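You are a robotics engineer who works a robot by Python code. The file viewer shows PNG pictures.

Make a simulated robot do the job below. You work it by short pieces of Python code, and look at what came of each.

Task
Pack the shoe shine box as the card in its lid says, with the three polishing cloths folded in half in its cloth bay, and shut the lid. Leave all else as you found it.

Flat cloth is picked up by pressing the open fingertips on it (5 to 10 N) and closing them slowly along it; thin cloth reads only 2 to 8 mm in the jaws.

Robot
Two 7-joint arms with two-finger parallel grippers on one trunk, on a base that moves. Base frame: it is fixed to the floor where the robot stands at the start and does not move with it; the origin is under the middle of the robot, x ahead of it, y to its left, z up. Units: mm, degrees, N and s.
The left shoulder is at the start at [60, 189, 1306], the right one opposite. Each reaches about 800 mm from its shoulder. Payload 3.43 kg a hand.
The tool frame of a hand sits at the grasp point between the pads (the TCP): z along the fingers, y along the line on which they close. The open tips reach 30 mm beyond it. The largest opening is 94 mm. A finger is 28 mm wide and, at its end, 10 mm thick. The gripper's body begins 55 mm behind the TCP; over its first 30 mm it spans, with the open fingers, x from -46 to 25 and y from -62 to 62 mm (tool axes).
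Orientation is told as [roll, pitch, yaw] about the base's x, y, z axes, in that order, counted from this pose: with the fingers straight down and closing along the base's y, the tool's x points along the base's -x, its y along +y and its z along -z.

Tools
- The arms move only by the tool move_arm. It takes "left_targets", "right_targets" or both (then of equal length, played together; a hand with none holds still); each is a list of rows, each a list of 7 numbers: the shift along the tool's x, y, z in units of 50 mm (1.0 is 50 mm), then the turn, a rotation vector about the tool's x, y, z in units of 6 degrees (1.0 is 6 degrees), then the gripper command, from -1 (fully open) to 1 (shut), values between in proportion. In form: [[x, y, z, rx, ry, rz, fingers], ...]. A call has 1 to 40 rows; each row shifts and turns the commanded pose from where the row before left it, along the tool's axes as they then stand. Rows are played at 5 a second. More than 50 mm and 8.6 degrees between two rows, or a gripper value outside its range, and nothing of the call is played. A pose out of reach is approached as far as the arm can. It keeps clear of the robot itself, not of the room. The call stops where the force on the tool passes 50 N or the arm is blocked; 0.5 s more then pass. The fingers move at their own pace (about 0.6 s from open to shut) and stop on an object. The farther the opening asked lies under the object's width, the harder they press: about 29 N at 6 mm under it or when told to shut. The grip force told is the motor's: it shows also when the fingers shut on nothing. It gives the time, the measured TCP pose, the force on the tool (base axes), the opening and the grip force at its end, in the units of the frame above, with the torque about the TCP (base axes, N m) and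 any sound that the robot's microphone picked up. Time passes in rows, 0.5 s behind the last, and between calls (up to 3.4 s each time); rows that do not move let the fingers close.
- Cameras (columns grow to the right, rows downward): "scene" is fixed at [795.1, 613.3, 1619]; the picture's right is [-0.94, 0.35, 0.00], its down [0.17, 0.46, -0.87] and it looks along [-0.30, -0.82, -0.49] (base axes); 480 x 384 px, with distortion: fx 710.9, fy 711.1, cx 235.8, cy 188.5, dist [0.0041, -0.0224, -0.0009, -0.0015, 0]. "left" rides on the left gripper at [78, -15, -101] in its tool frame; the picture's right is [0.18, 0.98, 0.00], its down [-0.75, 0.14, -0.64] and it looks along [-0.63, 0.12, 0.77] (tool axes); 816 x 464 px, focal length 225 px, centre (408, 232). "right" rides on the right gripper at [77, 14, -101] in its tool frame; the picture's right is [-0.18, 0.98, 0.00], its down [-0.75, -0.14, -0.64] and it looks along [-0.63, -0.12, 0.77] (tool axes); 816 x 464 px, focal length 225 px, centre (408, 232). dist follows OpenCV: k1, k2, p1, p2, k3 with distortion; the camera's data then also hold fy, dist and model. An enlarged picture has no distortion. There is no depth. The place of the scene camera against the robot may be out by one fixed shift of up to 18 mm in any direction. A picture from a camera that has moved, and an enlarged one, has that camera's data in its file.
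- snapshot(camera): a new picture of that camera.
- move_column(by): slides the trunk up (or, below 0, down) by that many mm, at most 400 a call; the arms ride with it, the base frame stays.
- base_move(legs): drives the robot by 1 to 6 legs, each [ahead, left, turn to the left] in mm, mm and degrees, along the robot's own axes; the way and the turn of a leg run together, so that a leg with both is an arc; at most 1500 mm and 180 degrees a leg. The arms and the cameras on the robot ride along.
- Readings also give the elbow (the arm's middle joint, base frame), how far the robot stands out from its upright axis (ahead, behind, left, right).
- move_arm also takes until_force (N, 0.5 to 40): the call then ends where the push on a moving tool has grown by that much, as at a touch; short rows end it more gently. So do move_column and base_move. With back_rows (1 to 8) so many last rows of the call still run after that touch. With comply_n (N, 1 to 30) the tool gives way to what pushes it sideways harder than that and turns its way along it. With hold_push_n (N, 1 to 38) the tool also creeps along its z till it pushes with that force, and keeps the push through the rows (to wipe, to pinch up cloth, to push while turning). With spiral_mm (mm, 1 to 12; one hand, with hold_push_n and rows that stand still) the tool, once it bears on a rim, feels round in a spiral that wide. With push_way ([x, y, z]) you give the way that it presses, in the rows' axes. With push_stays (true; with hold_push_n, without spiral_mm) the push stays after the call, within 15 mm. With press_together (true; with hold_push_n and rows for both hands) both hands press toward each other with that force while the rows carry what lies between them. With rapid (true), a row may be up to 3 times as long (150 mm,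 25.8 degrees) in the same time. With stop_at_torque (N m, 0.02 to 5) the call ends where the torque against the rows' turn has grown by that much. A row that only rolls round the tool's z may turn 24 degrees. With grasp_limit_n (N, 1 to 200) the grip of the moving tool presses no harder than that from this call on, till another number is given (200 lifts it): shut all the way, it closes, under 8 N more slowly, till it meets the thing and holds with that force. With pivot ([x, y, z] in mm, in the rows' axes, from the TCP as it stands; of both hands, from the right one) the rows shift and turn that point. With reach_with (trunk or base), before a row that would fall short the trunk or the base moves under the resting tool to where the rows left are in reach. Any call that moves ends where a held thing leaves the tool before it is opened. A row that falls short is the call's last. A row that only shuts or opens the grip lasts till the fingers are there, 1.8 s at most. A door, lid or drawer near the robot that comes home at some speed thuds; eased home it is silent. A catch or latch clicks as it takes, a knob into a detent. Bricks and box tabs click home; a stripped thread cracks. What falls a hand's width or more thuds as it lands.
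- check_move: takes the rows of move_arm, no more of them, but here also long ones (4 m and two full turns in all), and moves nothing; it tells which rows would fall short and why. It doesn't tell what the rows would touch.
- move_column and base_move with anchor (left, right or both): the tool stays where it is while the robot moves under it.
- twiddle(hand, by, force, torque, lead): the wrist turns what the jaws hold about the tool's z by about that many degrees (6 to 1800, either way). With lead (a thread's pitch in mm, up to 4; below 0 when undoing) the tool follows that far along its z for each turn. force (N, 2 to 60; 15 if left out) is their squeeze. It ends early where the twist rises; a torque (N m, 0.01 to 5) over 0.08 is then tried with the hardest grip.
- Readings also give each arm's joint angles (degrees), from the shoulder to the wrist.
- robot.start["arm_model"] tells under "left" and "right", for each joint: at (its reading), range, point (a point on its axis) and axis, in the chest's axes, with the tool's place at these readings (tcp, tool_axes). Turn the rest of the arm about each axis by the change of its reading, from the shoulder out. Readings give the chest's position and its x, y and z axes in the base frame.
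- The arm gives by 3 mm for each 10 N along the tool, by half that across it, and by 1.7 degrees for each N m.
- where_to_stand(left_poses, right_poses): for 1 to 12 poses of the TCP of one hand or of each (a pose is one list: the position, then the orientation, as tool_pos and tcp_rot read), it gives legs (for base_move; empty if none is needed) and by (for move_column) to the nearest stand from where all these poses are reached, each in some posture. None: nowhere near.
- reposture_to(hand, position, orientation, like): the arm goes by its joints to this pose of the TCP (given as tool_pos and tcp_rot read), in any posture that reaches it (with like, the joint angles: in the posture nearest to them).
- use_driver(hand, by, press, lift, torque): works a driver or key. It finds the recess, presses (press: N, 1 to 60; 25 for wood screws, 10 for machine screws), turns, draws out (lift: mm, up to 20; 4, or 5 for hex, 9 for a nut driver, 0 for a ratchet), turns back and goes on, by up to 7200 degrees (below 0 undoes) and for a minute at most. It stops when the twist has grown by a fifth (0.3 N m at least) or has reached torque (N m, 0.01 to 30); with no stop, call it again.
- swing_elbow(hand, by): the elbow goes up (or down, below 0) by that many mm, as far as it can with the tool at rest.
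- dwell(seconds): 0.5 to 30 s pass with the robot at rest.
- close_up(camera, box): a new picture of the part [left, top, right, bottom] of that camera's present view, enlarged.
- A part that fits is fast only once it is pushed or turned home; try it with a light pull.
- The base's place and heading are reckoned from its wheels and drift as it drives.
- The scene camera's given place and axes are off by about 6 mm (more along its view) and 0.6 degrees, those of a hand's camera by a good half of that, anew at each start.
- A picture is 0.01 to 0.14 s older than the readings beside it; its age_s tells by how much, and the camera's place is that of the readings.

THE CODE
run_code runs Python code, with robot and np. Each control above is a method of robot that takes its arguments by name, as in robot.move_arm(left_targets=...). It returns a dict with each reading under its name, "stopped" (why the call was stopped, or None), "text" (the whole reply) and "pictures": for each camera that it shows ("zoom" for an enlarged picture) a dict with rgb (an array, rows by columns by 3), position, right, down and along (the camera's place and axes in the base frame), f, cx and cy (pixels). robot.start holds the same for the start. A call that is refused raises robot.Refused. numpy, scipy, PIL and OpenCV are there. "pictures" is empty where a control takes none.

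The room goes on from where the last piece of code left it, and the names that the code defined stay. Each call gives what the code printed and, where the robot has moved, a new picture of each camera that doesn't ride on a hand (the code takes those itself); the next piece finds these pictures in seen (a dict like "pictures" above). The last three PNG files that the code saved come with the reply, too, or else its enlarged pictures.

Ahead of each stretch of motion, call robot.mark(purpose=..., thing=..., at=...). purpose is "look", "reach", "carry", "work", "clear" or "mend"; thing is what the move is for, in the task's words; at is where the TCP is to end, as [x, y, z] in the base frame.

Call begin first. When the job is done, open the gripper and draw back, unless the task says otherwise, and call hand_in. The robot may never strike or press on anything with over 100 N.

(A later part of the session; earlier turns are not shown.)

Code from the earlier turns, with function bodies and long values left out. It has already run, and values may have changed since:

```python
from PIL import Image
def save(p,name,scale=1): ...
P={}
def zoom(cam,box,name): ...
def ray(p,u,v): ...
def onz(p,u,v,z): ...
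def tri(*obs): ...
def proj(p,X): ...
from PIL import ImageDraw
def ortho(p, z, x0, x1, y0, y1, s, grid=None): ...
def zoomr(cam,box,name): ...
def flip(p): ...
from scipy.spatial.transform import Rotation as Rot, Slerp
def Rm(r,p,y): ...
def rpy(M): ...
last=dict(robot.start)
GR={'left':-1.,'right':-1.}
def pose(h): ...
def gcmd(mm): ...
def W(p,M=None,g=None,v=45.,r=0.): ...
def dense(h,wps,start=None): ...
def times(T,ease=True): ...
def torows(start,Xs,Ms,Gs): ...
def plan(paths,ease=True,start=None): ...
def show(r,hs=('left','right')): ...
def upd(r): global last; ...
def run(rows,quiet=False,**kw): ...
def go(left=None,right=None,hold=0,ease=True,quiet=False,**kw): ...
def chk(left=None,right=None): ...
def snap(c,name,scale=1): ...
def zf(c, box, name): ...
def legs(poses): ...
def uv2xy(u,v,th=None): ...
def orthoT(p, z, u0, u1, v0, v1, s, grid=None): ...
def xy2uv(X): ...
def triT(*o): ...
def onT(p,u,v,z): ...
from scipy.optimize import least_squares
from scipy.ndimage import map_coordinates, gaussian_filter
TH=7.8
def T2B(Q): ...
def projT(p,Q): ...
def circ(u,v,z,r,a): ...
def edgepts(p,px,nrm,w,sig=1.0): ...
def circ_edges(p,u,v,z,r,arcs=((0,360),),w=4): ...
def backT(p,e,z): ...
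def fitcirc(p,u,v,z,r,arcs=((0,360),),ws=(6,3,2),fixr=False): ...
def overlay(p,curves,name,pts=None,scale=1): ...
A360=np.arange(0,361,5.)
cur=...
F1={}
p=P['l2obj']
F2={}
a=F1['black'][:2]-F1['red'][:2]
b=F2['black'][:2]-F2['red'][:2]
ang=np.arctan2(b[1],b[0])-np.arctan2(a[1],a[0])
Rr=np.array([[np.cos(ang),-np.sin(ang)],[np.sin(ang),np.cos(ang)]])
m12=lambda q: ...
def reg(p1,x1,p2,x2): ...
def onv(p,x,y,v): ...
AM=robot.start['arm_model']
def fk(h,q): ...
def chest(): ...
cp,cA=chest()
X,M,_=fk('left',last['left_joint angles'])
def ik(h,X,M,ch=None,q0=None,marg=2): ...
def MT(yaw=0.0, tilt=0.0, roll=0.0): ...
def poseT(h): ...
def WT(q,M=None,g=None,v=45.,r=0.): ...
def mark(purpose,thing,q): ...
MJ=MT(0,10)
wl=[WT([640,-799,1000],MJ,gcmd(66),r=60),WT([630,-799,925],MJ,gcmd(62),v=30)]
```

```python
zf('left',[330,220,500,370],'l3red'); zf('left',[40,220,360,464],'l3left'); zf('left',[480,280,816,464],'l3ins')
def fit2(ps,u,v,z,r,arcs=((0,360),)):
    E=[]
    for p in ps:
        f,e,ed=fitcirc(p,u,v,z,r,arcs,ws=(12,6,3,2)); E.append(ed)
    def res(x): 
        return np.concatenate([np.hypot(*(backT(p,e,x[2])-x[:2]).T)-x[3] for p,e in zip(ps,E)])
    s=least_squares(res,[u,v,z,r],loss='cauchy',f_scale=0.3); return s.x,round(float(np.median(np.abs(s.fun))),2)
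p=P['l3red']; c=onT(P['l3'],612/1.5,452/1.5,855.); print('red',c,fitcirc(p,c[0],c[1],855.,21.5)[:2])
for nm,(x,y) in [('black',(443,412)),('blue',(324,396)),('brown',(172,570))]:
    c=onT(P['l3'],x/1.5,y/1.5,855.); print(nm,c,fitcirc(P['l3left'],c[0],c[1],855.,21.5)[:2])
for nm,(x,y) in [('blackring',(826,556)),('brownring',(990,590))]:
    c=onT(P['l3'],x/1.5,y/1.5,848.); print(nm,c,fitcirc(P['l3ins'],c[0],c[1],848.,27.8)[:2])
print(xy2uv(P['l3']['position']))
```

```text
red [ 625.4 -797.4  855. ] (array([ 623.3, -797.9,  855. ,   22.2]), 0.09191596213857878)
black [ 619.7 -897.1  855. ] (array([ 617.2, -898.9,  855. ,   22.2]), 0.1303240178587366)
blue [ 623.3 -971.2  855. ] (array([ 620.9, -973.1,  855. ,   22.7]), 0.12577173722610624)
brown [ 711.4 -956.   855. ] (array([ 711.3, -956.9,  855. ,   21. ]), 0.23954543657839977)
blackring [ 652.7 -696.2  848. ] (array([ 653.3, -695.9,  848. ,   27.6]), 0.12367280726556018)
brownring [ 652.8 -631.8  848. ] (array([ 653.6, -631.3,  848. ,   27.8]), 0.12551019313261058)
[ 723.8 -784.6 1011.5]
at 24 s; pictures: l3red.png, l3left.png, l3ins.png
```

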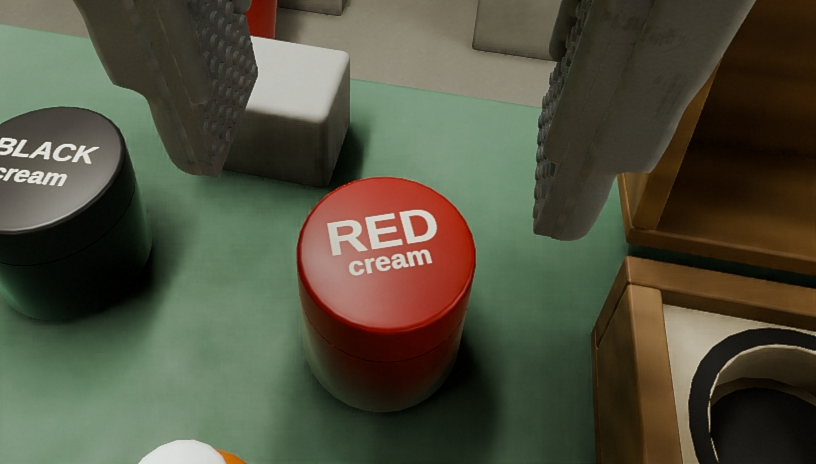

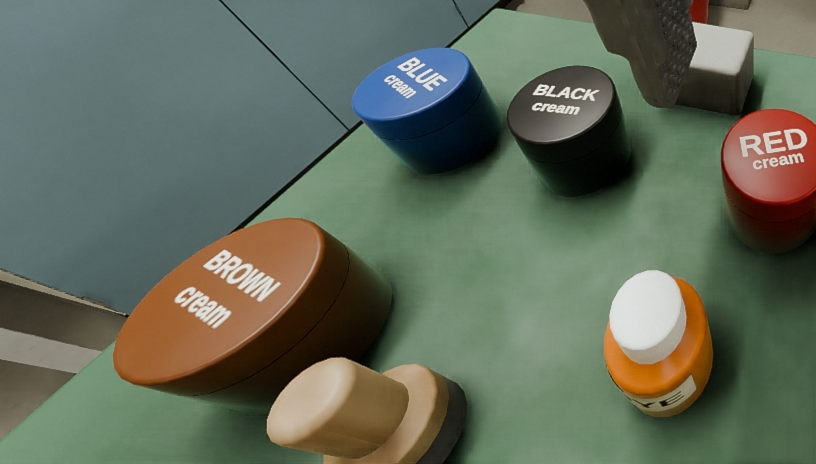

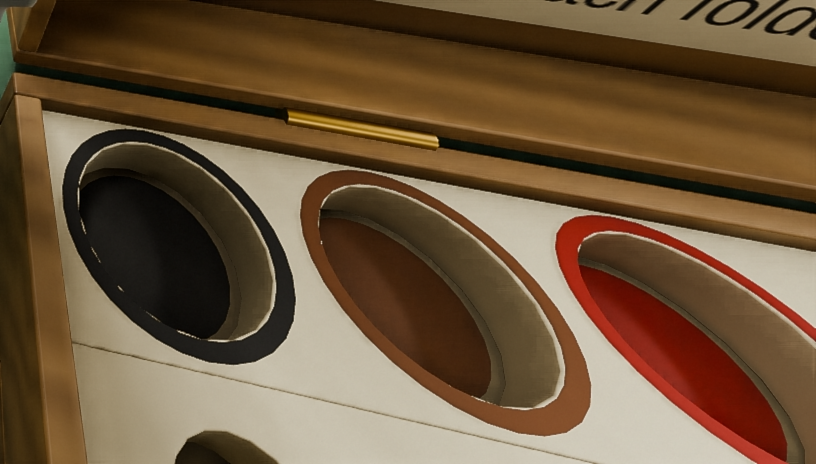

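```python
zf('left',[320,235,380,285],'l3f1'); zf('left',[440,255,500,305],'l3f2')
POSE={'l3':pose('left')}
def camtool(p,ps):
    X,M=ps; q=dict(p); q['position']=M.T@(np.array(p['position'])-X)
    for k in ('right','down','along'): q[k]=M.T@np.array(p[k])
    return q
ct=camtool(P['l3red'],POSE['l3']); print(ct['position'],ct['right'].round(3).tolist(),ct['down'].round(3).tolist(),ct['along'].round(3).tolist())
print(onz(ct,221,174,30.),onz(ct,533,232,30.),onz(ct,190,174,30.),onz(ct,580,238,30.))
POSE['l2']=(np.array([941.4,-602.8,1177.8]),Rm(0.1,0.1,-172.0))
c1=camtool(P['l2obj'],POSE['l2']); c2=camtool(P['l2ins'],POSE['l2']); print(c1['position'])
print(onz(c1,357,243,30.),onz(c2,397,240,30.),onz(c1,411,119,30.))
```

```text
[  77.1  -15.1 -101.3] [-0.185, -0.983, -0.0] [0.753, -0.142, 0.642] [-0.631, 0.119, 0.767]
[12.8 32.3 30. ] [ 13.6 -33.2  30. ] [14.  38.7 30. ] [ 13.2 -42.4  30. ]
[  77.   -15.3 -101.3]
[13.  47.9 30. ] [ 13.5 -49.2  30. ] [-14.1  48.4  30. ]
at 24 s; pictures: l3f1.png, l3f2.png
```

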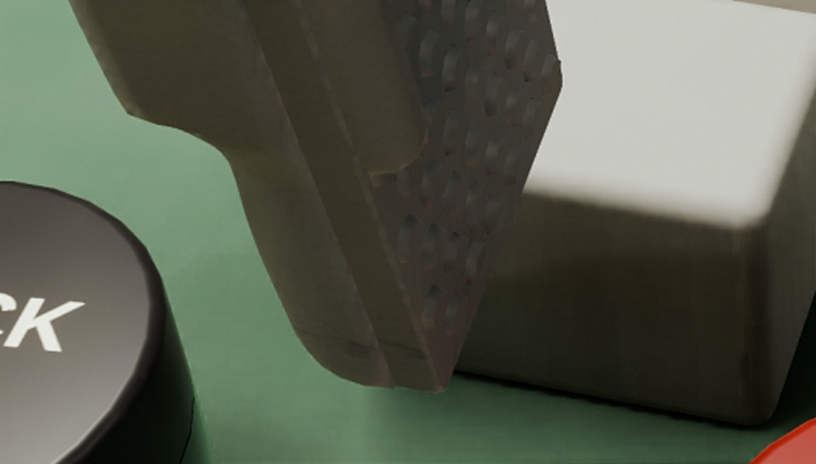

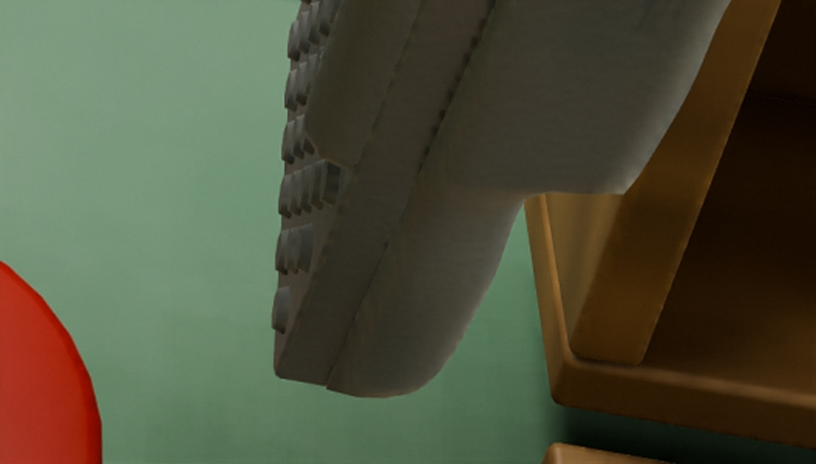

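```python
def grip_rows(h,wps,g,n=1,ease=True):
    rows=plan({h:wps},ease); rows[h]+=[[0,0,0,0,0,0,g]]*n; return rows
r=run(grip_rows('left',[WT([631,-798,875],MJ,gcmd(56),v=20)],1.0)); print(poseT('left')[0])
def shot(name,h='left',scale=1.5):
    POSE[name]=pose(h); return snap(h,name,scale)
shot('l4'); zf('left',[320,200,500,350],'l4red'); zf('left',[520,260,816,464],'l4ins');
```

```text
t 26.9 stopped: None
  left [733.7, -705.0, 875.1] [-0.2, -9.9, -172.1] F [0.1, -0.2, -0.9] open 42.9 grip 28.9 J [93.6, 78.5, 14.1, 57.4, 2.4, 20.1, -6.0]
  > left joints allow a turn about the tool's z of: [160.0, -170.0]
[ 631.2 -798.1  875.1]
at 27 s; pictures: scene, l4.png, l4red.png, l4ins.png
```

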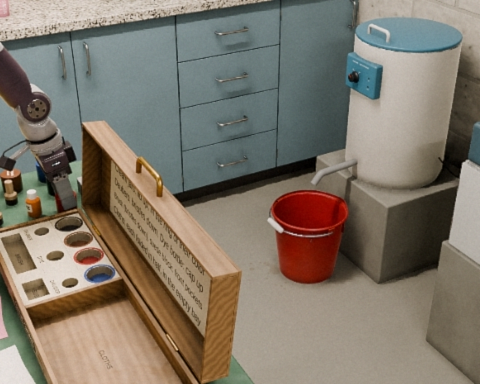

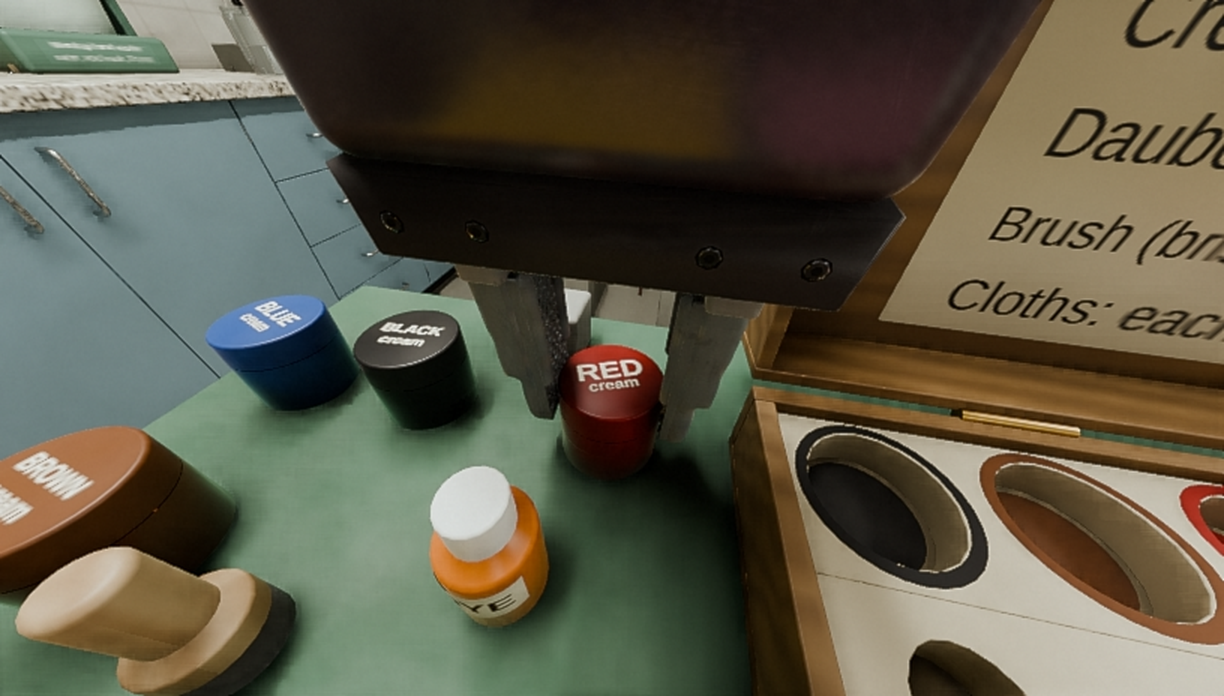

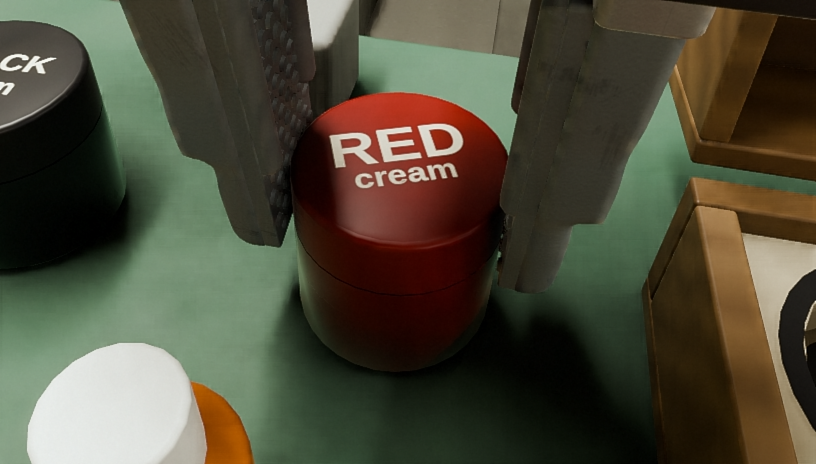

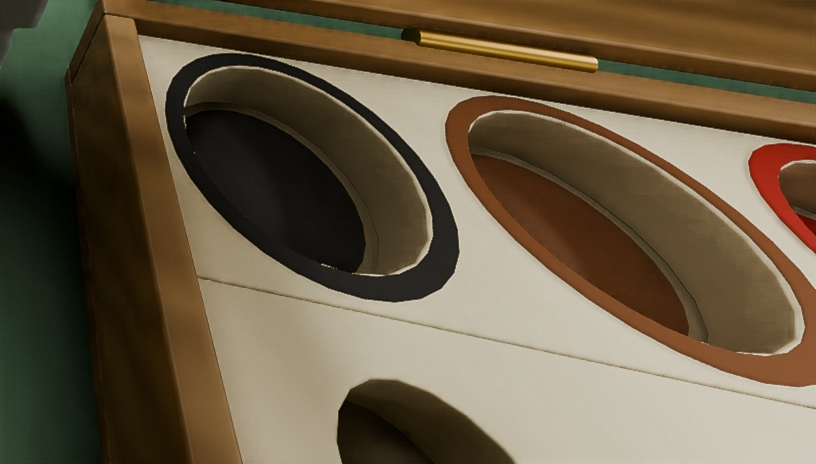

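```python
def fitpx(p,pts,z):
    Q=backT(p,np.array(pts,float),z); A=np.c_[2*Q,np.ones(len(Q))]; s=np.linalg.lstsq(A,(Q**2).sum(1),rcond=None)[0]
    return np.array([s[0],s[1],z,np.sqrt(s[2]+s[0]**2+s[1]**2)])
def multi(obs,x0,fixr=None):
    def res(x): return np.concatenate([np.hypot(*(backT(p,e,x[2])-x[:2]).T)-(x[3] if fixr is None else fixr) for p,e in obs])
    s=least_squares(res,x0,loss='cauchy',f_scale=0.3); return s.x,round(float(np.median(np.abs(s.fun))),2)
def ed(p,pts,z,arcs=((0,360),),ws=(5,3,2)):
    f=fitpx(p,pts,z); f,e,E=fitcirc(p,*f,arcs,ws=ws); return f,e,E
o=[]
for p,pts in [(P['l3ins'],[(130,129),(63,195),(235,364),(296,295)]),(P['l4ins'],[(220,54),(165,110),(395,302),(458,245)])]:
    f,e,E=ed(p,pts,851.); print('black',f,round(e,2)); o.append((p,E))
print(multi(o,f)); o=[]
for p,pts in [(P['l3ins'],[(352,170),(301,210),(535,435),(590,385)]),(P['l4ins'],[(500,96),(446,135),(800,386),(700,170)])]:
    f,e,E=ed(p,pts,851.); print('brown',f,round(e,2)); o.append((p,E))
print(multi(o,f))
p=P['l4red']
for z in (856.,859.,862.):
    f,e,E=ed(p,[(398,92),(310,130),(495,128),(400,248),(320,220)],z,arcs=((120,240),(-60,60))); print('top',f,round(e,2))
for z in (812.,816.,820.):
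    f,e,E=ed(p,[(303,310),(340,356),(395,372),(450,356),(485,315)],z,arcs=((-60,60),),ws=(4,2)); print('bottom',f,round(e,2))
print('hole',fitpx(P['l4ins'],[(230,69),(187,110),(300,92),(400,175),(426,235),(385,272)],851.))
```

```text
black [ 651.7 -697.6  851.    28.1] 0.08
black [ 650.8 -697.   851.    28.3] 0.13
(array([ 652.9, -699.4,  854.1,   27.5]), 0.11)
brown [ 651.6 -634.8  851.    28.1] 0.12
brown [ 650.3 -633.4  851.    28.6] 0.05
(array([ 653.1, -638.3,  854.6,   27.5]), 0.17)
top [ 622.1 -798.5  856.    23.1] 0.06
top [ 625.  -798.1  859.    22.4] 0.05
top [ 627.9 -797.6  862.    21.8] 0.05
bottom [ 621.7 -798.5  812.    23.8] 0.05
bottom [ 624.5 -798.1  816.    23.2] 0.05
bottom [ 627.2 -797.7  820.    22.5] 0.04
hole [ 652.3 -698.6  851.    23. ]
at 27 s; pictures: none, as the robot has not moved
```

```python
mark('carry','red cream jar',[656.4,-576,890])
r=go(left=[WT([632,-798,900],MJ,v=25,r=15),WT([660,-788,938],r=25,v=35),WT([658,-580,938],r=25),WT([656.4,-576,918],v=20)]); print(poseT('left')[0])
shot('l5'); zf('left',[320,200,500,350],'l5z');
```

```text
t 29.8 stopped: None
  left [728.5, -481.9, 918.1] [0.1, -10.0, -172.6] F [-0.3, -0.1, -0.9] open 42.9 grip 29.1 J [67.0, 71.9, 15.5, 59.1, -9.4, 24.5, 30.6]
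  > left joints allow a turn about the tool's z of: [200.0, -140.0]
[ 656.4 -576.3  918.1]
at 30 s; pictures: scene, l5.png, l5z.png
```

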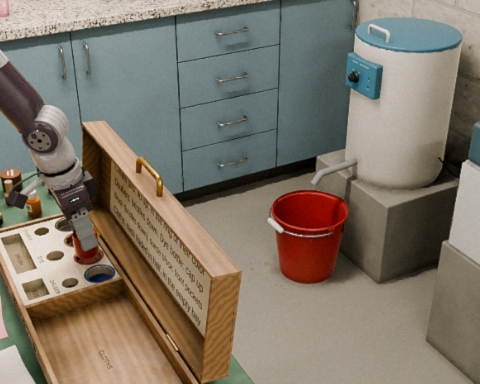

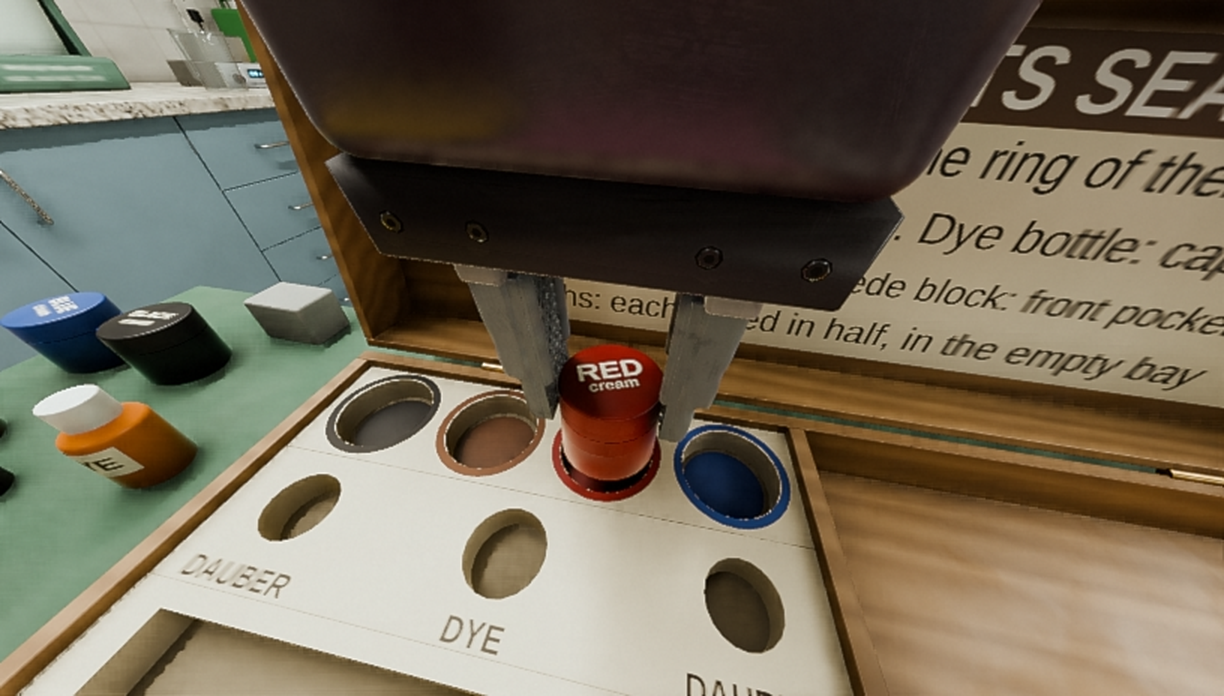

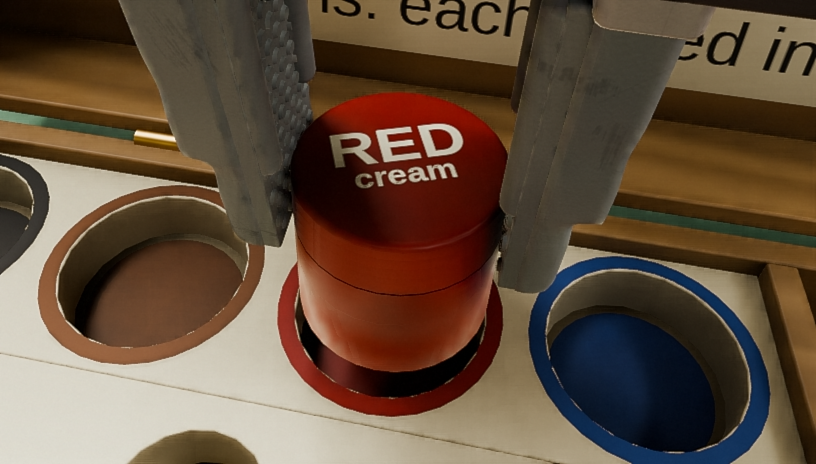

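```python
zf('left',[150,230,570,464],'l5ins')
p=P['l5ins']; Z=854.3
for nm,c,r_,arcs in [('black',(653,-699.3),27.5,((0,360),)),('brown',(653,-637.5),27.5,((-150,90),)),('red',(653,-575.5),27.5,((-80,80),)),('blue',(653,-513.5),27.5,((0,360),)),('d1',(707,-699.3),14.3,((0,360),)),('dye',(707,-606.5),16.2,((0,360),)),('d2',(707,-513.5),14.3,((0,360),))]:
    print(nm,*fitcirc(p,*c,Z,r_,arcs,ws=(4,3,2))[:2])
p=P['l5z']
print('red ring',ed(p,[(278,320),(320,392),(398,416),(460,395),(502,320)],Z,arcs=((-90,90),),ws=(3,2))[:2])
print('blue ring',ed(p,[(610,257),(529,325),(570,425),(770,390),(720,295)],Z,ws=(3,2))[:2])
print('blue hole',fitpx(p,[(610,273),(549,330),(690,291),(740,350),(745,410)],Z))
z0=poseT('left')[0][2]
print('top',ed(p,[(398,92),(310,130),(495,128),(400,248),(320,220)],z0-13,arcs=((120,240),(-60,60)))[:2])
for dz in (52,54,56): print('bottom',ed(p,[(303,310),(340,356),(395,372),(450,356),(485,315)],z0-dz,arcs=((-70,70),),ws=(4,2))[:2])
```

```text
black [ 652.6 -701.   854.3   27.7] 0.16150664957871008
brown [ 652.8 -638.8  854.3   27.6] 0.11292375016922129
red [ 652.8 -576.9  854.3   27.7] 0.015889164298135583
blue [ 653.4 -515.5  854.3   27.3] 0.11206422968167651
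d1 [ 706.5 -701.2  854.3   14.5] 0.08516199234079114
dye [ 706.6 -607.9  854.3   16.3] 0.06328360262254229
d2 [ 706.7 -515.4  854.3   14.2] 0.05399505698975293
red ring (array([ 652.8, -577. ,  854.3,   27.7]), 0.047001986968027154)
blue ring (array([ 653.4, -515.5,  854.3,   27.4]), 0.10553478469094912)
blue hole [ 653.5 -515.2  854.3   22.8]
top (array([ 653.3, -576.2,  905.1,   21.9]), 0.06718517534031676)
bottom (array([ 654.4, -576. ,  866.1,   22.1]), 0.04891087621469481)
bottom (array([ 653.1, -576.2,  864.1,   22.4]), 0.049627195788579215)
bottom (array([ 651.7, -576.4,  862.1,   22.7]), 0.0503438675901986)
at 30 s; pictures: l5ins.png
```

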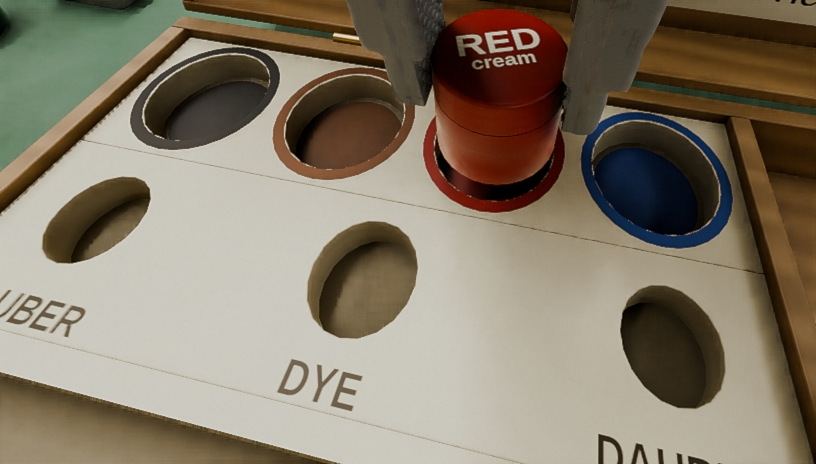

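```python
def insert(du,dv,zend,force=8.,h='left',z1=4.,v=5.,M=None,**kw):
    q,M0=poseT(h); M=M0 if M is None else M
    r=go(**{h:[WT(q+[du,dv,-z1],M,v=v),WT([q[0]+du,q[1]+dv,zend],M,v=v)]},ease=False,until_force=force,**kw); print(poseT(h)[0],r[h+'_ft_torque']); return r
r=insert(-0.7,-0.8,884.)
zf('left',[320,200,500,350],'z');
```

```text
t 31.9 stopped: stopped in row 7 (left hand): the force on the tool changed by as much as was asked; the commanded pose now lies on the row's line, as far along as the tool got
  left [727.2, -482.9, 892.7] [0.1, -10.2, -172.7] F [-0.3, 0.2, -0.5] open 42.9 grip 28.8 J [67.2, 76.9, 14.7, 55.0, -9.5, 24.2, 30.5]
  > left joints allow a turn about the tool's z of: [200.0, -140.0]
  > stopped in row 7 (left hand): the force on the tool changed by as much as was asked; the commanded pose now lies on the row's line, as far along as the tool got
[ 654.9 -577.1  892.7] [-0.01, 0.06, 0.0]
at 32 s; pictures: scene, z.png
```

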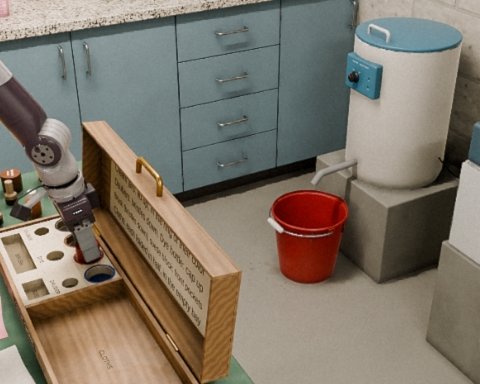

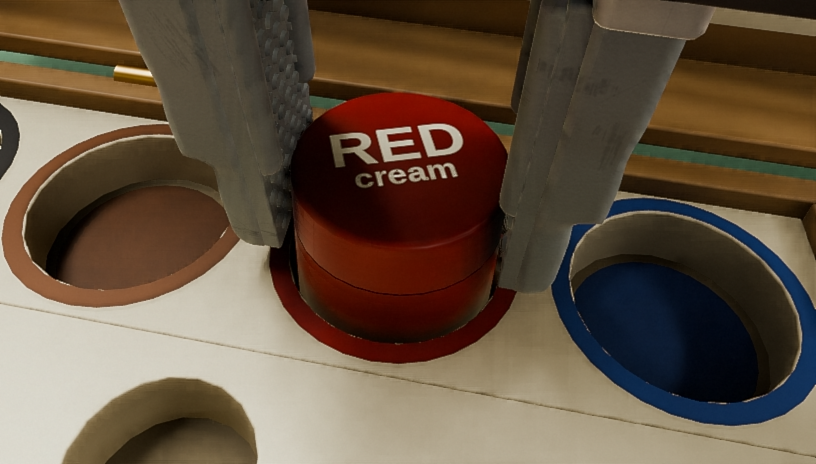

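```python
p=zf('left',[430,250,540,335],'z')
for z in (842.,839.,836.): print(z,fitpx(P['l5z'],[(570,316),(610,305),(660,313),(700,342),(725,385)],z))
f,e,E=fitcirc(p,653.4,-515.5,854.3,27.4,((-100,150),)); print(f,e)
overlay(p,[circ(f[0],f[1],z,22.9,np.arange(60,260,5.)) for z in (854.3,839.3,834.3)],'a.png',scale=1.5)
```

```text
842.0 [ 653.9 -514.5  842.    21.8]
839.0 [ 652.1 -513.6  839.    22.2]
836.0 [ 650.4 -512.8  836.    22.6]
[ 653.5 -515.3  854.3   27.3] 0.039081877897746864
at 32 s; pictures: z.png, a.png
```

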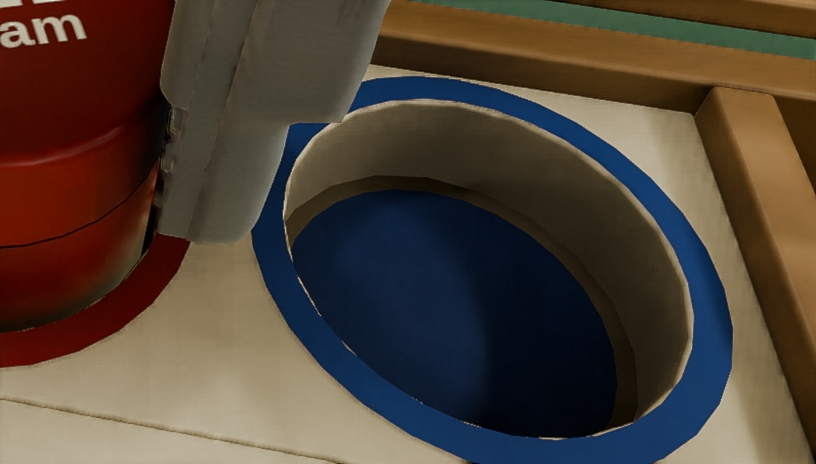

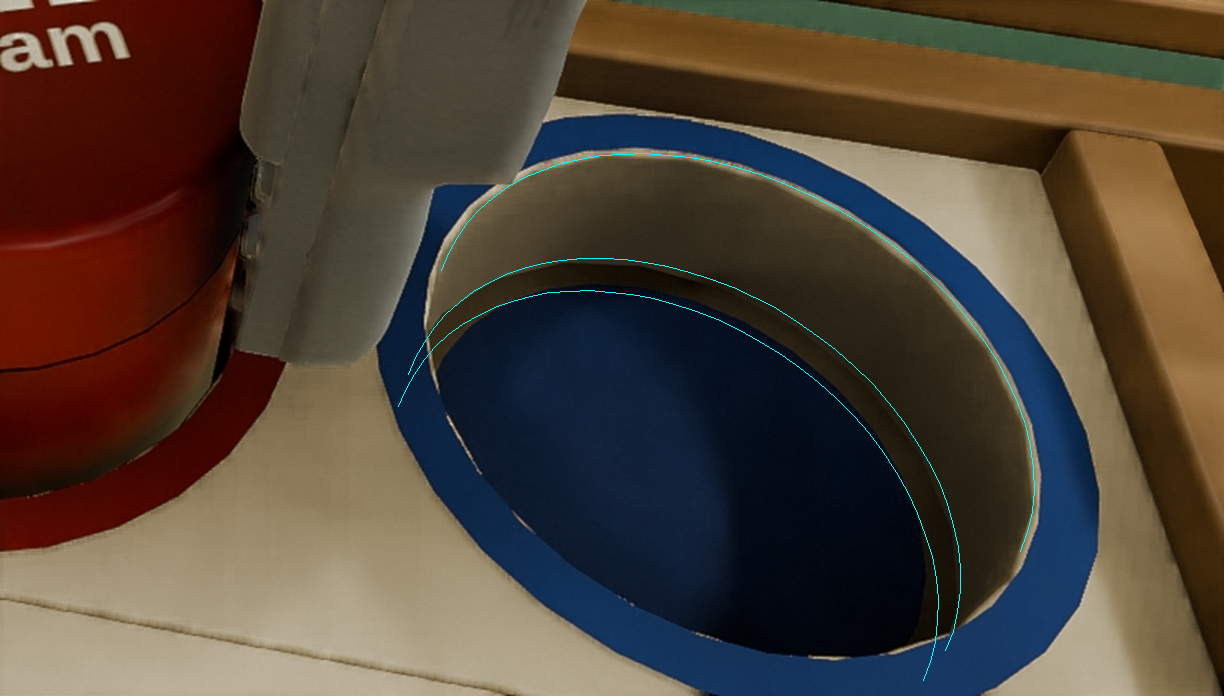

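```python
def onx(p,x,y,X):
    o,d=ray(p,x,y); return o+d*(X-o[0])/d[0]
ct=camtool(P['l3f2'],POSE['l3'])
print([onx(ct,x,y,13.) for x,y in [(277,377),(420,388),(522,200),(625,192),(728,0)]])
ct=camtool(P['l3red'],POSE['l3']); print([onx(ct,x,y,13.) for x,y in [(755,2),(700,90)]])
ct=camtool(P['l3'],POSE['l3']); print([onx(ct,x/1.5,y/1.5,13.) for x,y in [(795,325),(810,310)]],[onx(ct,x/1.5,y/1.5,22.) for x,y in [(840,310),(905,215),(380,252),(328,160)]])
for nm,c in [('black',(621.5,-894)),('blue',(625,-965)),('brown',(712,-949))]:
    print(nm,fitcirc(P['l3left'],*c,862.,21.8,((60,300),),ws=(8,4,2),fixr=True)[:2],fitcirc(P['l4'],*c,862.,21.8,((60,300),),ws=(4,2,2),fixr=True)[:2])
```

```text
[array([ 13. , -33.6,  31.8]), array([ 13. , -42.6,  29.8]), array([ 13. , -42.9,   4.4]), array([ 13. , -47.8,   1.8]), array([ 13. , -47.4, -17. ])]
[array([ 13. , -48.3, -39.8]), array([ 13. , -48.1, -21.6])]
[array([ 13. , -48.8, -41.7]), array([ 13. , -50. , -46.9])] [array([ 22. , -50.3, -55.5]), array([ 22. , -49.8, -75.1]), array([ 22. ,  48.8, -56.1]), array([ 22. ,  47.9, -75.9])]
black (array([ 622.5, -893.3,  862. ,   21.8]), 0.0838908183287721) (array([ 622.3, -893.2,  862. ,   21.8]), 0.2008921171866227)
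blue (array([ 625.7, -964.6,  862. ,   21.8]), 0.10207606893935406) (array([ 625.3, -964.7,  862. ,   21.8]), 0.3000340755601698)
brown (array([ 708.4, -951.1,  862. ,   21.8]), 0.07056399762980092) (array([ 712.6, -948.3,  862. ,   21.8]), 0.147448300694899)
at 32 s; pictures: none, as the robot has not moved
```

```python
def release_then(wps,op,h='left',g_end=None,nopen=1,**kw):
    GR[h]=gcmd(op); rows=plan({h:wps}); rows[h]=[[0,0,0,0,0,0,gcmd(op)]]*nopen+rows[h]
    if g_end is not None: rows[h].append([0,0,0,0,0,0,g_end])
    print(len(rows[h]),'rows'); r=run(rows,**kw); print(poseT(h)[0]); return r
q=poseT('left')[0]
mark('reach','black cream jar',[625.7,-893.8,875])
r=release_then([WT([q[0],q[1],920],MJ,v=25,r=10),WT([662,-600,945],r=20,v=35),WT([660,-790,945],g=gcmd(60),r=50),WT([625.7,-893.8,930],r=30),WT([625.7,-893.8,875],v=20)],52,g_end=1.)
shot('l6'); zf('left',[320,200,500,350],'l6z');
```

```text
15 rows
t 36.2 stopped: None
  left [744.0, -801.4, 874.7] [0.1, -10.0, -171.9] F [0.2, 0.2, 2.6] open 42.9 grip 29.0 J [104.7, 82.1, 13.0, 49.8, 5.7, 25.4, -19.5]
  > left joints allow a turn about the tool's z of: [150.0, -190.0]
[ 628.4 -895.   874.7]
at 36 s; pictures: scene, l6.png, l6z.png
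```

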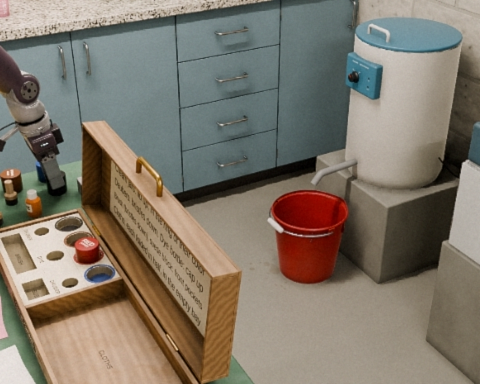

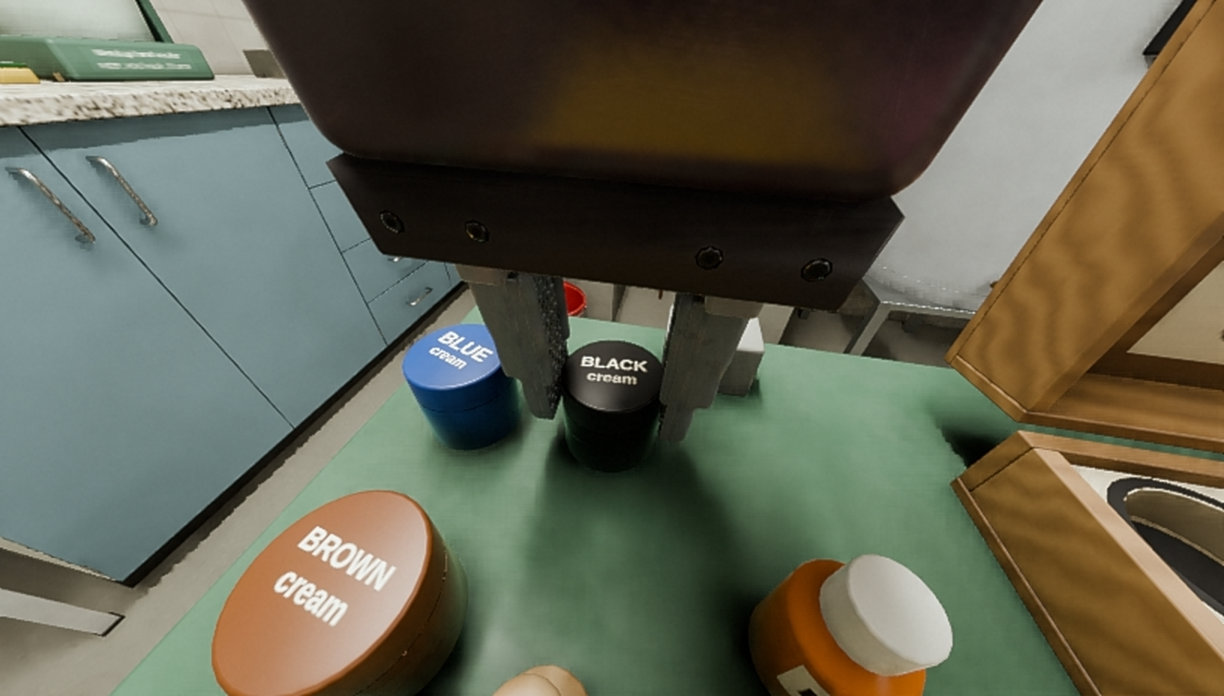

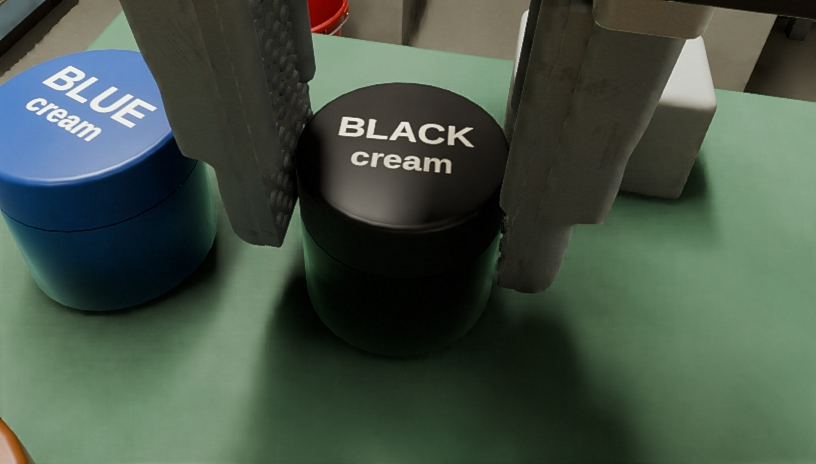

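```python
CM={'left':Rm(0.0,-9.8,-171.7),'right':None}
def pose(h,meas=False):
    M=Rm(*last[h+'_tcp_rot'])
    if not meas and CM.get(h) is not None and np.degrees(Rot.from_matrix(CM[h].T@M).magnitude())<1.5: M=CM[h]
    return np.array(last[h+'_tool_pos'],float),M
def run(rows,quiet=False,**kw):
    st={h:pose(h)[1] for h in rows}
    r=robot.move_arm(**{h+'_targets':x for h,x in rows.items()},**kw); upd(r)
    for h,x in rows.items():
        GR[h]=x[-1][6]; M=st[h]
        for row in x: M=M@Rot.from_rotvec(np.radians(6*np.array(row[3:6]))).as_matrix()
        CM[h]=M
    if not quiet or r['stopped']: show(r,list(rows))
    return r
def show(r,hs=('left','right')):
    print('t',r.get('time'),'stopped:',r.get('stopped'))
    for h in hs:
        print(' ',h,'uvz',xy2uv(r[h+'_tool_pos']),r[h+'_tcp_rot'],'F',xy2uv(r[h+'_force']),'open',r[h+'_opening'],'grip',r[h+'_gripper_force'],'J',r[h+'_joint angles'])
    known=('time','left_','right_','trunk travel','robot x','stands out','chest','left joints allow','right joints allow','stopped in')
    for l in r['text'].split('\n'):
        if not l.startswith(known): print('  >',l)
def shot(name,h='left',scale=1.5):
    POSE[name]=pose(h,True); return snap(h,name,scale)
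def topfit(p,c,z,r,arcs,ws=(6,3,2)):
    f,e,E=fitcirc(p,c[0],c[1],z,r,arcs,ws=ws); x,e2=multi([(p,E)],f,fixr=r); x[3]=r; return x,e2
def inhand(p,du=-3.3):
    q=poseT('left')[0]
    x,e=topfit(p,(q[0]+du,q[1]),q[2]-13,21.8,((120,240),(-60,60)),ws=(8,4,2)); print('jar top',x,e,'rel',x[:3]-q); return x[:3]-q
rel=inhand(P['l6z'],-6)
print('blue',topfit(P['l6'],(625.5,-964.7),862.,21.8,((-120,-10),(170,260)),ws=(3,2)),'brown',fitcirc(P['l6'],711,-949,862.,21.8,((40,300),),ws=(6,3,2),fixr=True)[:2])
print(fitcirc(P['l6z'],622,-894.5,861.7,21.8,((120,240),(-60,60)),ws=(8,4,2))[:2])
```

```text
jar top [ 621.  -894.5  861.3   21.8] 0.02 rel [ -7.4   0.5 -13.4]
blue (array([ 628.3, -961.2,  864.4,   21.8]), 0.3) brown (array([ 707.6, -948.8,  862. ,   21.8]), 0.13436226110671257)
(array([ 621.3, -894.4,  861.7,   21.7]), 0.01753924807855256)
at 36 s; pictures: none, as the robot has not moved
```

```python
ZF=854.3
def over_ring(c,name,rr=27.6,arcs=((-90,90),)):
    p=zf('left',[320,200,500,350],name)
    q=poseT('left')[0]
    x,e=topfit(p,(q[0]+rel[0],q[1]+rel[1]),q[2]+rel[2],21.8,((120,240),(-60,60)),ws=(5,3,2))
    f,e2,E=fitcirc(p,c[0],c[1],ZF,rr,arcs,ws=(5,3,2))
    g,e3=multi([(p,E)],f,fixr=rr)
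    print('jar',x,e,'ring',f,round(e2,2),'ring(r fixed)',g[:3],'-> shift',f[:2]-x[:2])
    overlay(p,[circ(*x,A360),circ(x[0],x[1],x[2]-41,22,A360),circ(*f,A360)],name+'.png',scale=1.3)
    return f[:2]-x[:2]
q=poseT('left')[0]
mark('carry','black cream jar',[660,-700.7,893])
r=go(left=[WT([q[0],q[1],905],MJ,v=25,r=15),WT([662,-830,940],r=25,v=35),WT([661,-702,940],r=25),WT([660.1,-700.7,918],v=20)])
d=over_ring((652.7,-700.5),'z')
```

```text
t 38.5 stopped: None
  left uvz [ 660.4 -700.   917.4] [-0.2, -10.0, -172.2] F [-0.3 -0.2 -0.8] open 42.9 grip 29.3 J [81.4, 64.2, 22.4, 67.7, -4.8, 15.7, 12.8]
jar [ 654.8 -699.5  905.3   21.8] 0.05 ring [ 652.9 -700.1  854.3   27.8] 0.05 ring(r fixed) [ 653.7 -700.   855.5] -> shift [-1.9 -0.6]
at 38 s; pictures: scene, z.png
```

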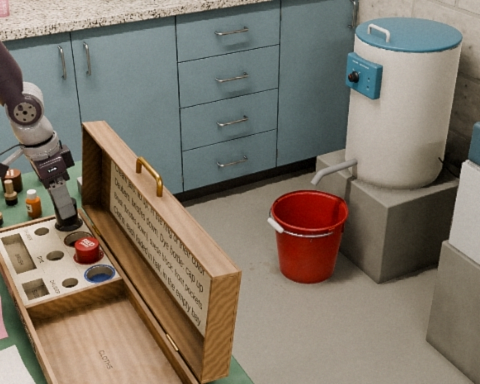

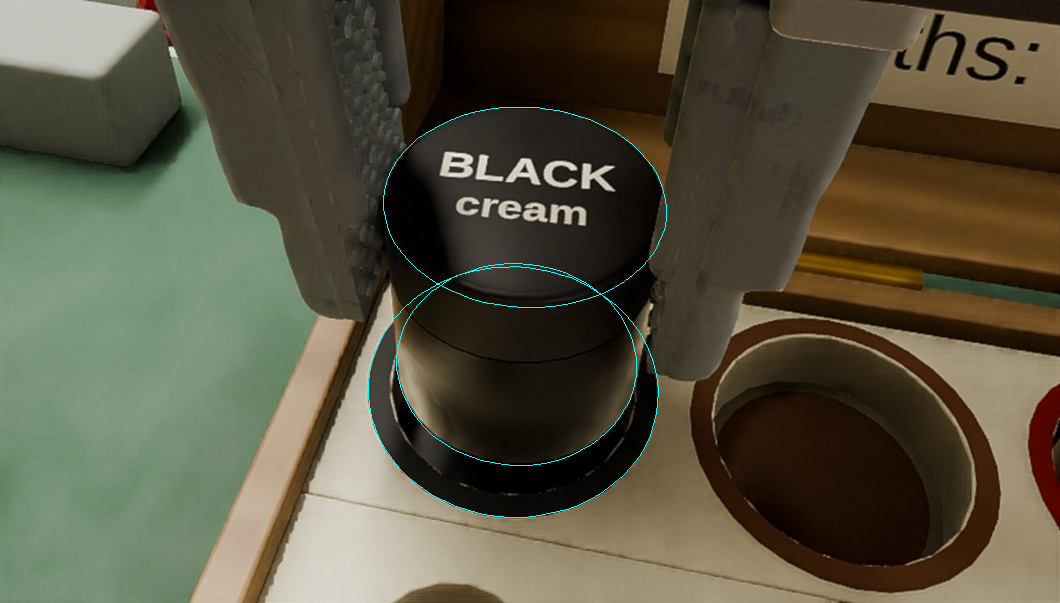

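```python
def over_ring(c,name,dz,arcs=((-90,90),),rr=27.6):
    p=zf('left',[320,200,500,350],name)
    q=poseT('left')[0]
    x,e,_=fitcirc(p,q[0]+rel[0],q[1]+rel[1],q[2]+dz,21.85,((100,250),),ws=(5,3,2),fixr=True)
    b,eb,_=fitcirc(p,x[0],x[1],q[2]+dz-40.5,22.3,((-70,70),),ws=(3,2),fixr=True)
    f,e2,E=fitcirc(p,c[0],c[1],ZF,rr,arcs,ws=(5,3,2))
    print('jar top',x,round(e,2),'foot',b,round(eb,2),'ring',f,round(e2,2),'-> shift',f[:2]-x[:2],f[:2]-b[:2])
    overlay(p,[circ(*x,A360),circ(*b,A360),circ(*f,A360)],name+'.png',scale=1.3)
    return f[:2]-(x[:2]+b[:2])/2
d=over_ring((652.7,-700.5),'z',-12.8); print(d)
if np.linalg.norm(d)<2.5: r=insert(d[0],d[1],889.); zf('left',[320,200,500,350],'z2')
```

```text
jar top [ 653.9 -699.5  904.6   21.9] 0.08 foot [ 653.8 -699.5  864.1   22.3] 0.02 ring [ 652.9 -700.1  854.3   27.8] 0.05 -> shift [-1.  -0.6] [-0.9 -0.6]
[-1.  -0.6]
t 40.5 stopped: stopped in row 6 (left hand): the force on the tool changed by as much as was asked; the commanded pose now lies on the row's line, as far along as the tool got
  left uvz [ 658.7 -701.7  892.9] [0.1, -10.1, -172.3] F [-0.9 -0.5 -0.7] open 42.9 grip 28.5 J [81.6, 69.1, 21.8, 63.8, -5.7, 15.4, 13.5]
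[ 658.7 -701.7  892.9] [0.01, 0.0, -0.01]
at 40 s; pictures: scene, z.png, z2.png
```

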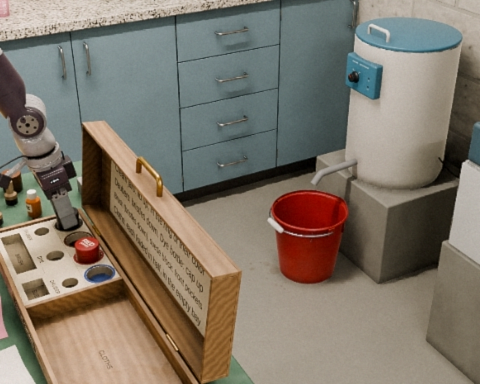

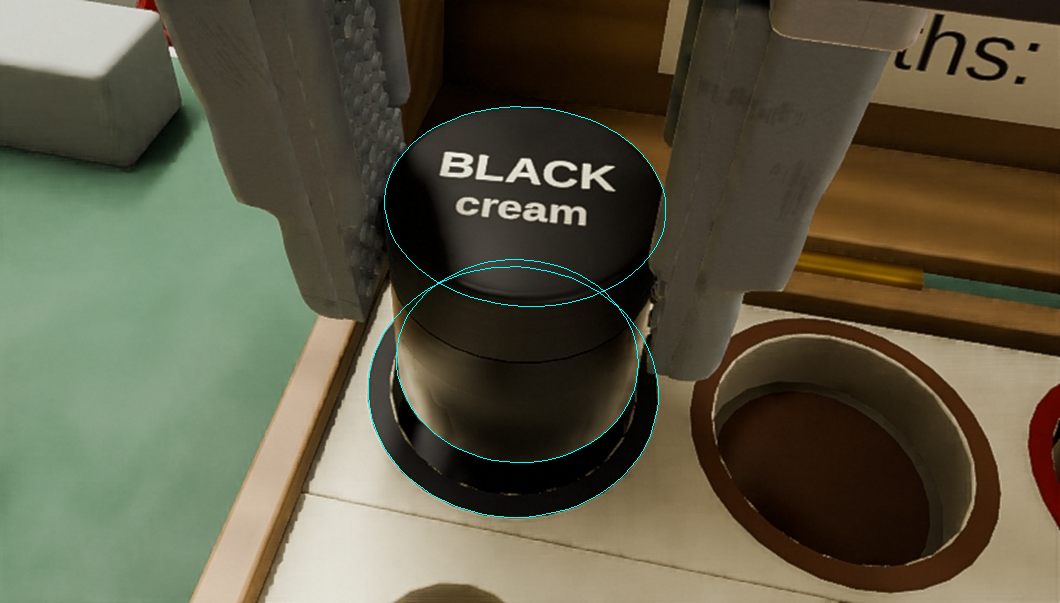

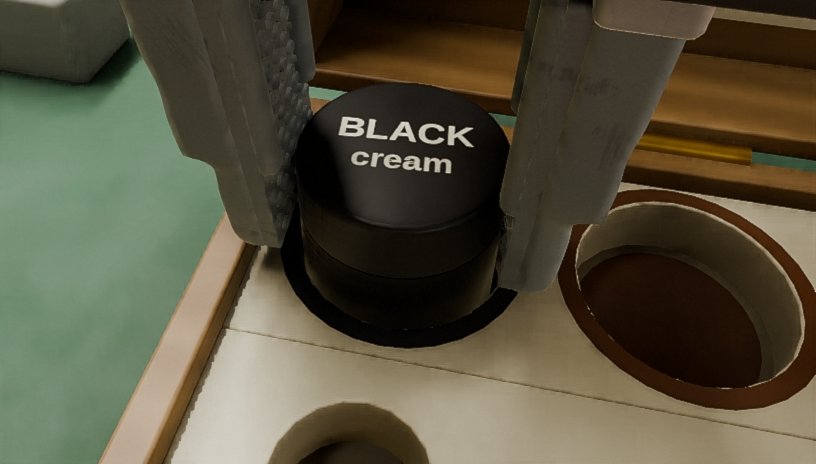

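```python
q=poseT('left')[0]
print('blue',fitcirc(P['l6z'],625,-965,862.,21.85,((110,250),),ws=(8,4,2),fixr=True)[:2],fitcirc(P['l6z'],625,-965,821.5,22.3,((-40,90),),ws=(8,4,2),fixr=True)[:2])
mark('reach','blue cream jar',[628,-965.3,875.3])
r=release_then([WT([q[0],q[1],920],MJ,v=25,r=10),WT([662,-730,942],r=20,v=35),WT([658,-810,942],g=gcmd(60),r=40),WT([628,-965.3,935],r=30),WT([628,-965.3,875.3],v=20)],52,g_end=1.)
shot('l7'); zf('left',[320,200,500,350],'l7z'); zf('left',[330,300,620,464],'l7b');
```

```text
blue (array([ 625. , -963.1,  862. ,   21.9]), 0.01124407334315869) (array([ 624.9, -963. ,  821.5,   22.3]), 0.0052553348120465415)
13 rows
t 45.0 stopped: None
  left uvz [ 627.6 -964.6  875. ] [-0.2, -10.3, -172.5] F [ 0.  -1.1  0.8] open 42.9 grip 29.4 J [112.3, 88.2, 9.3, 40.4, 7.6, 32.7, -28.9]
[ 627.6 -964.6  875. ]
at 45 s; pictures: scene, l7.png, l7z.png, l7b.png
```

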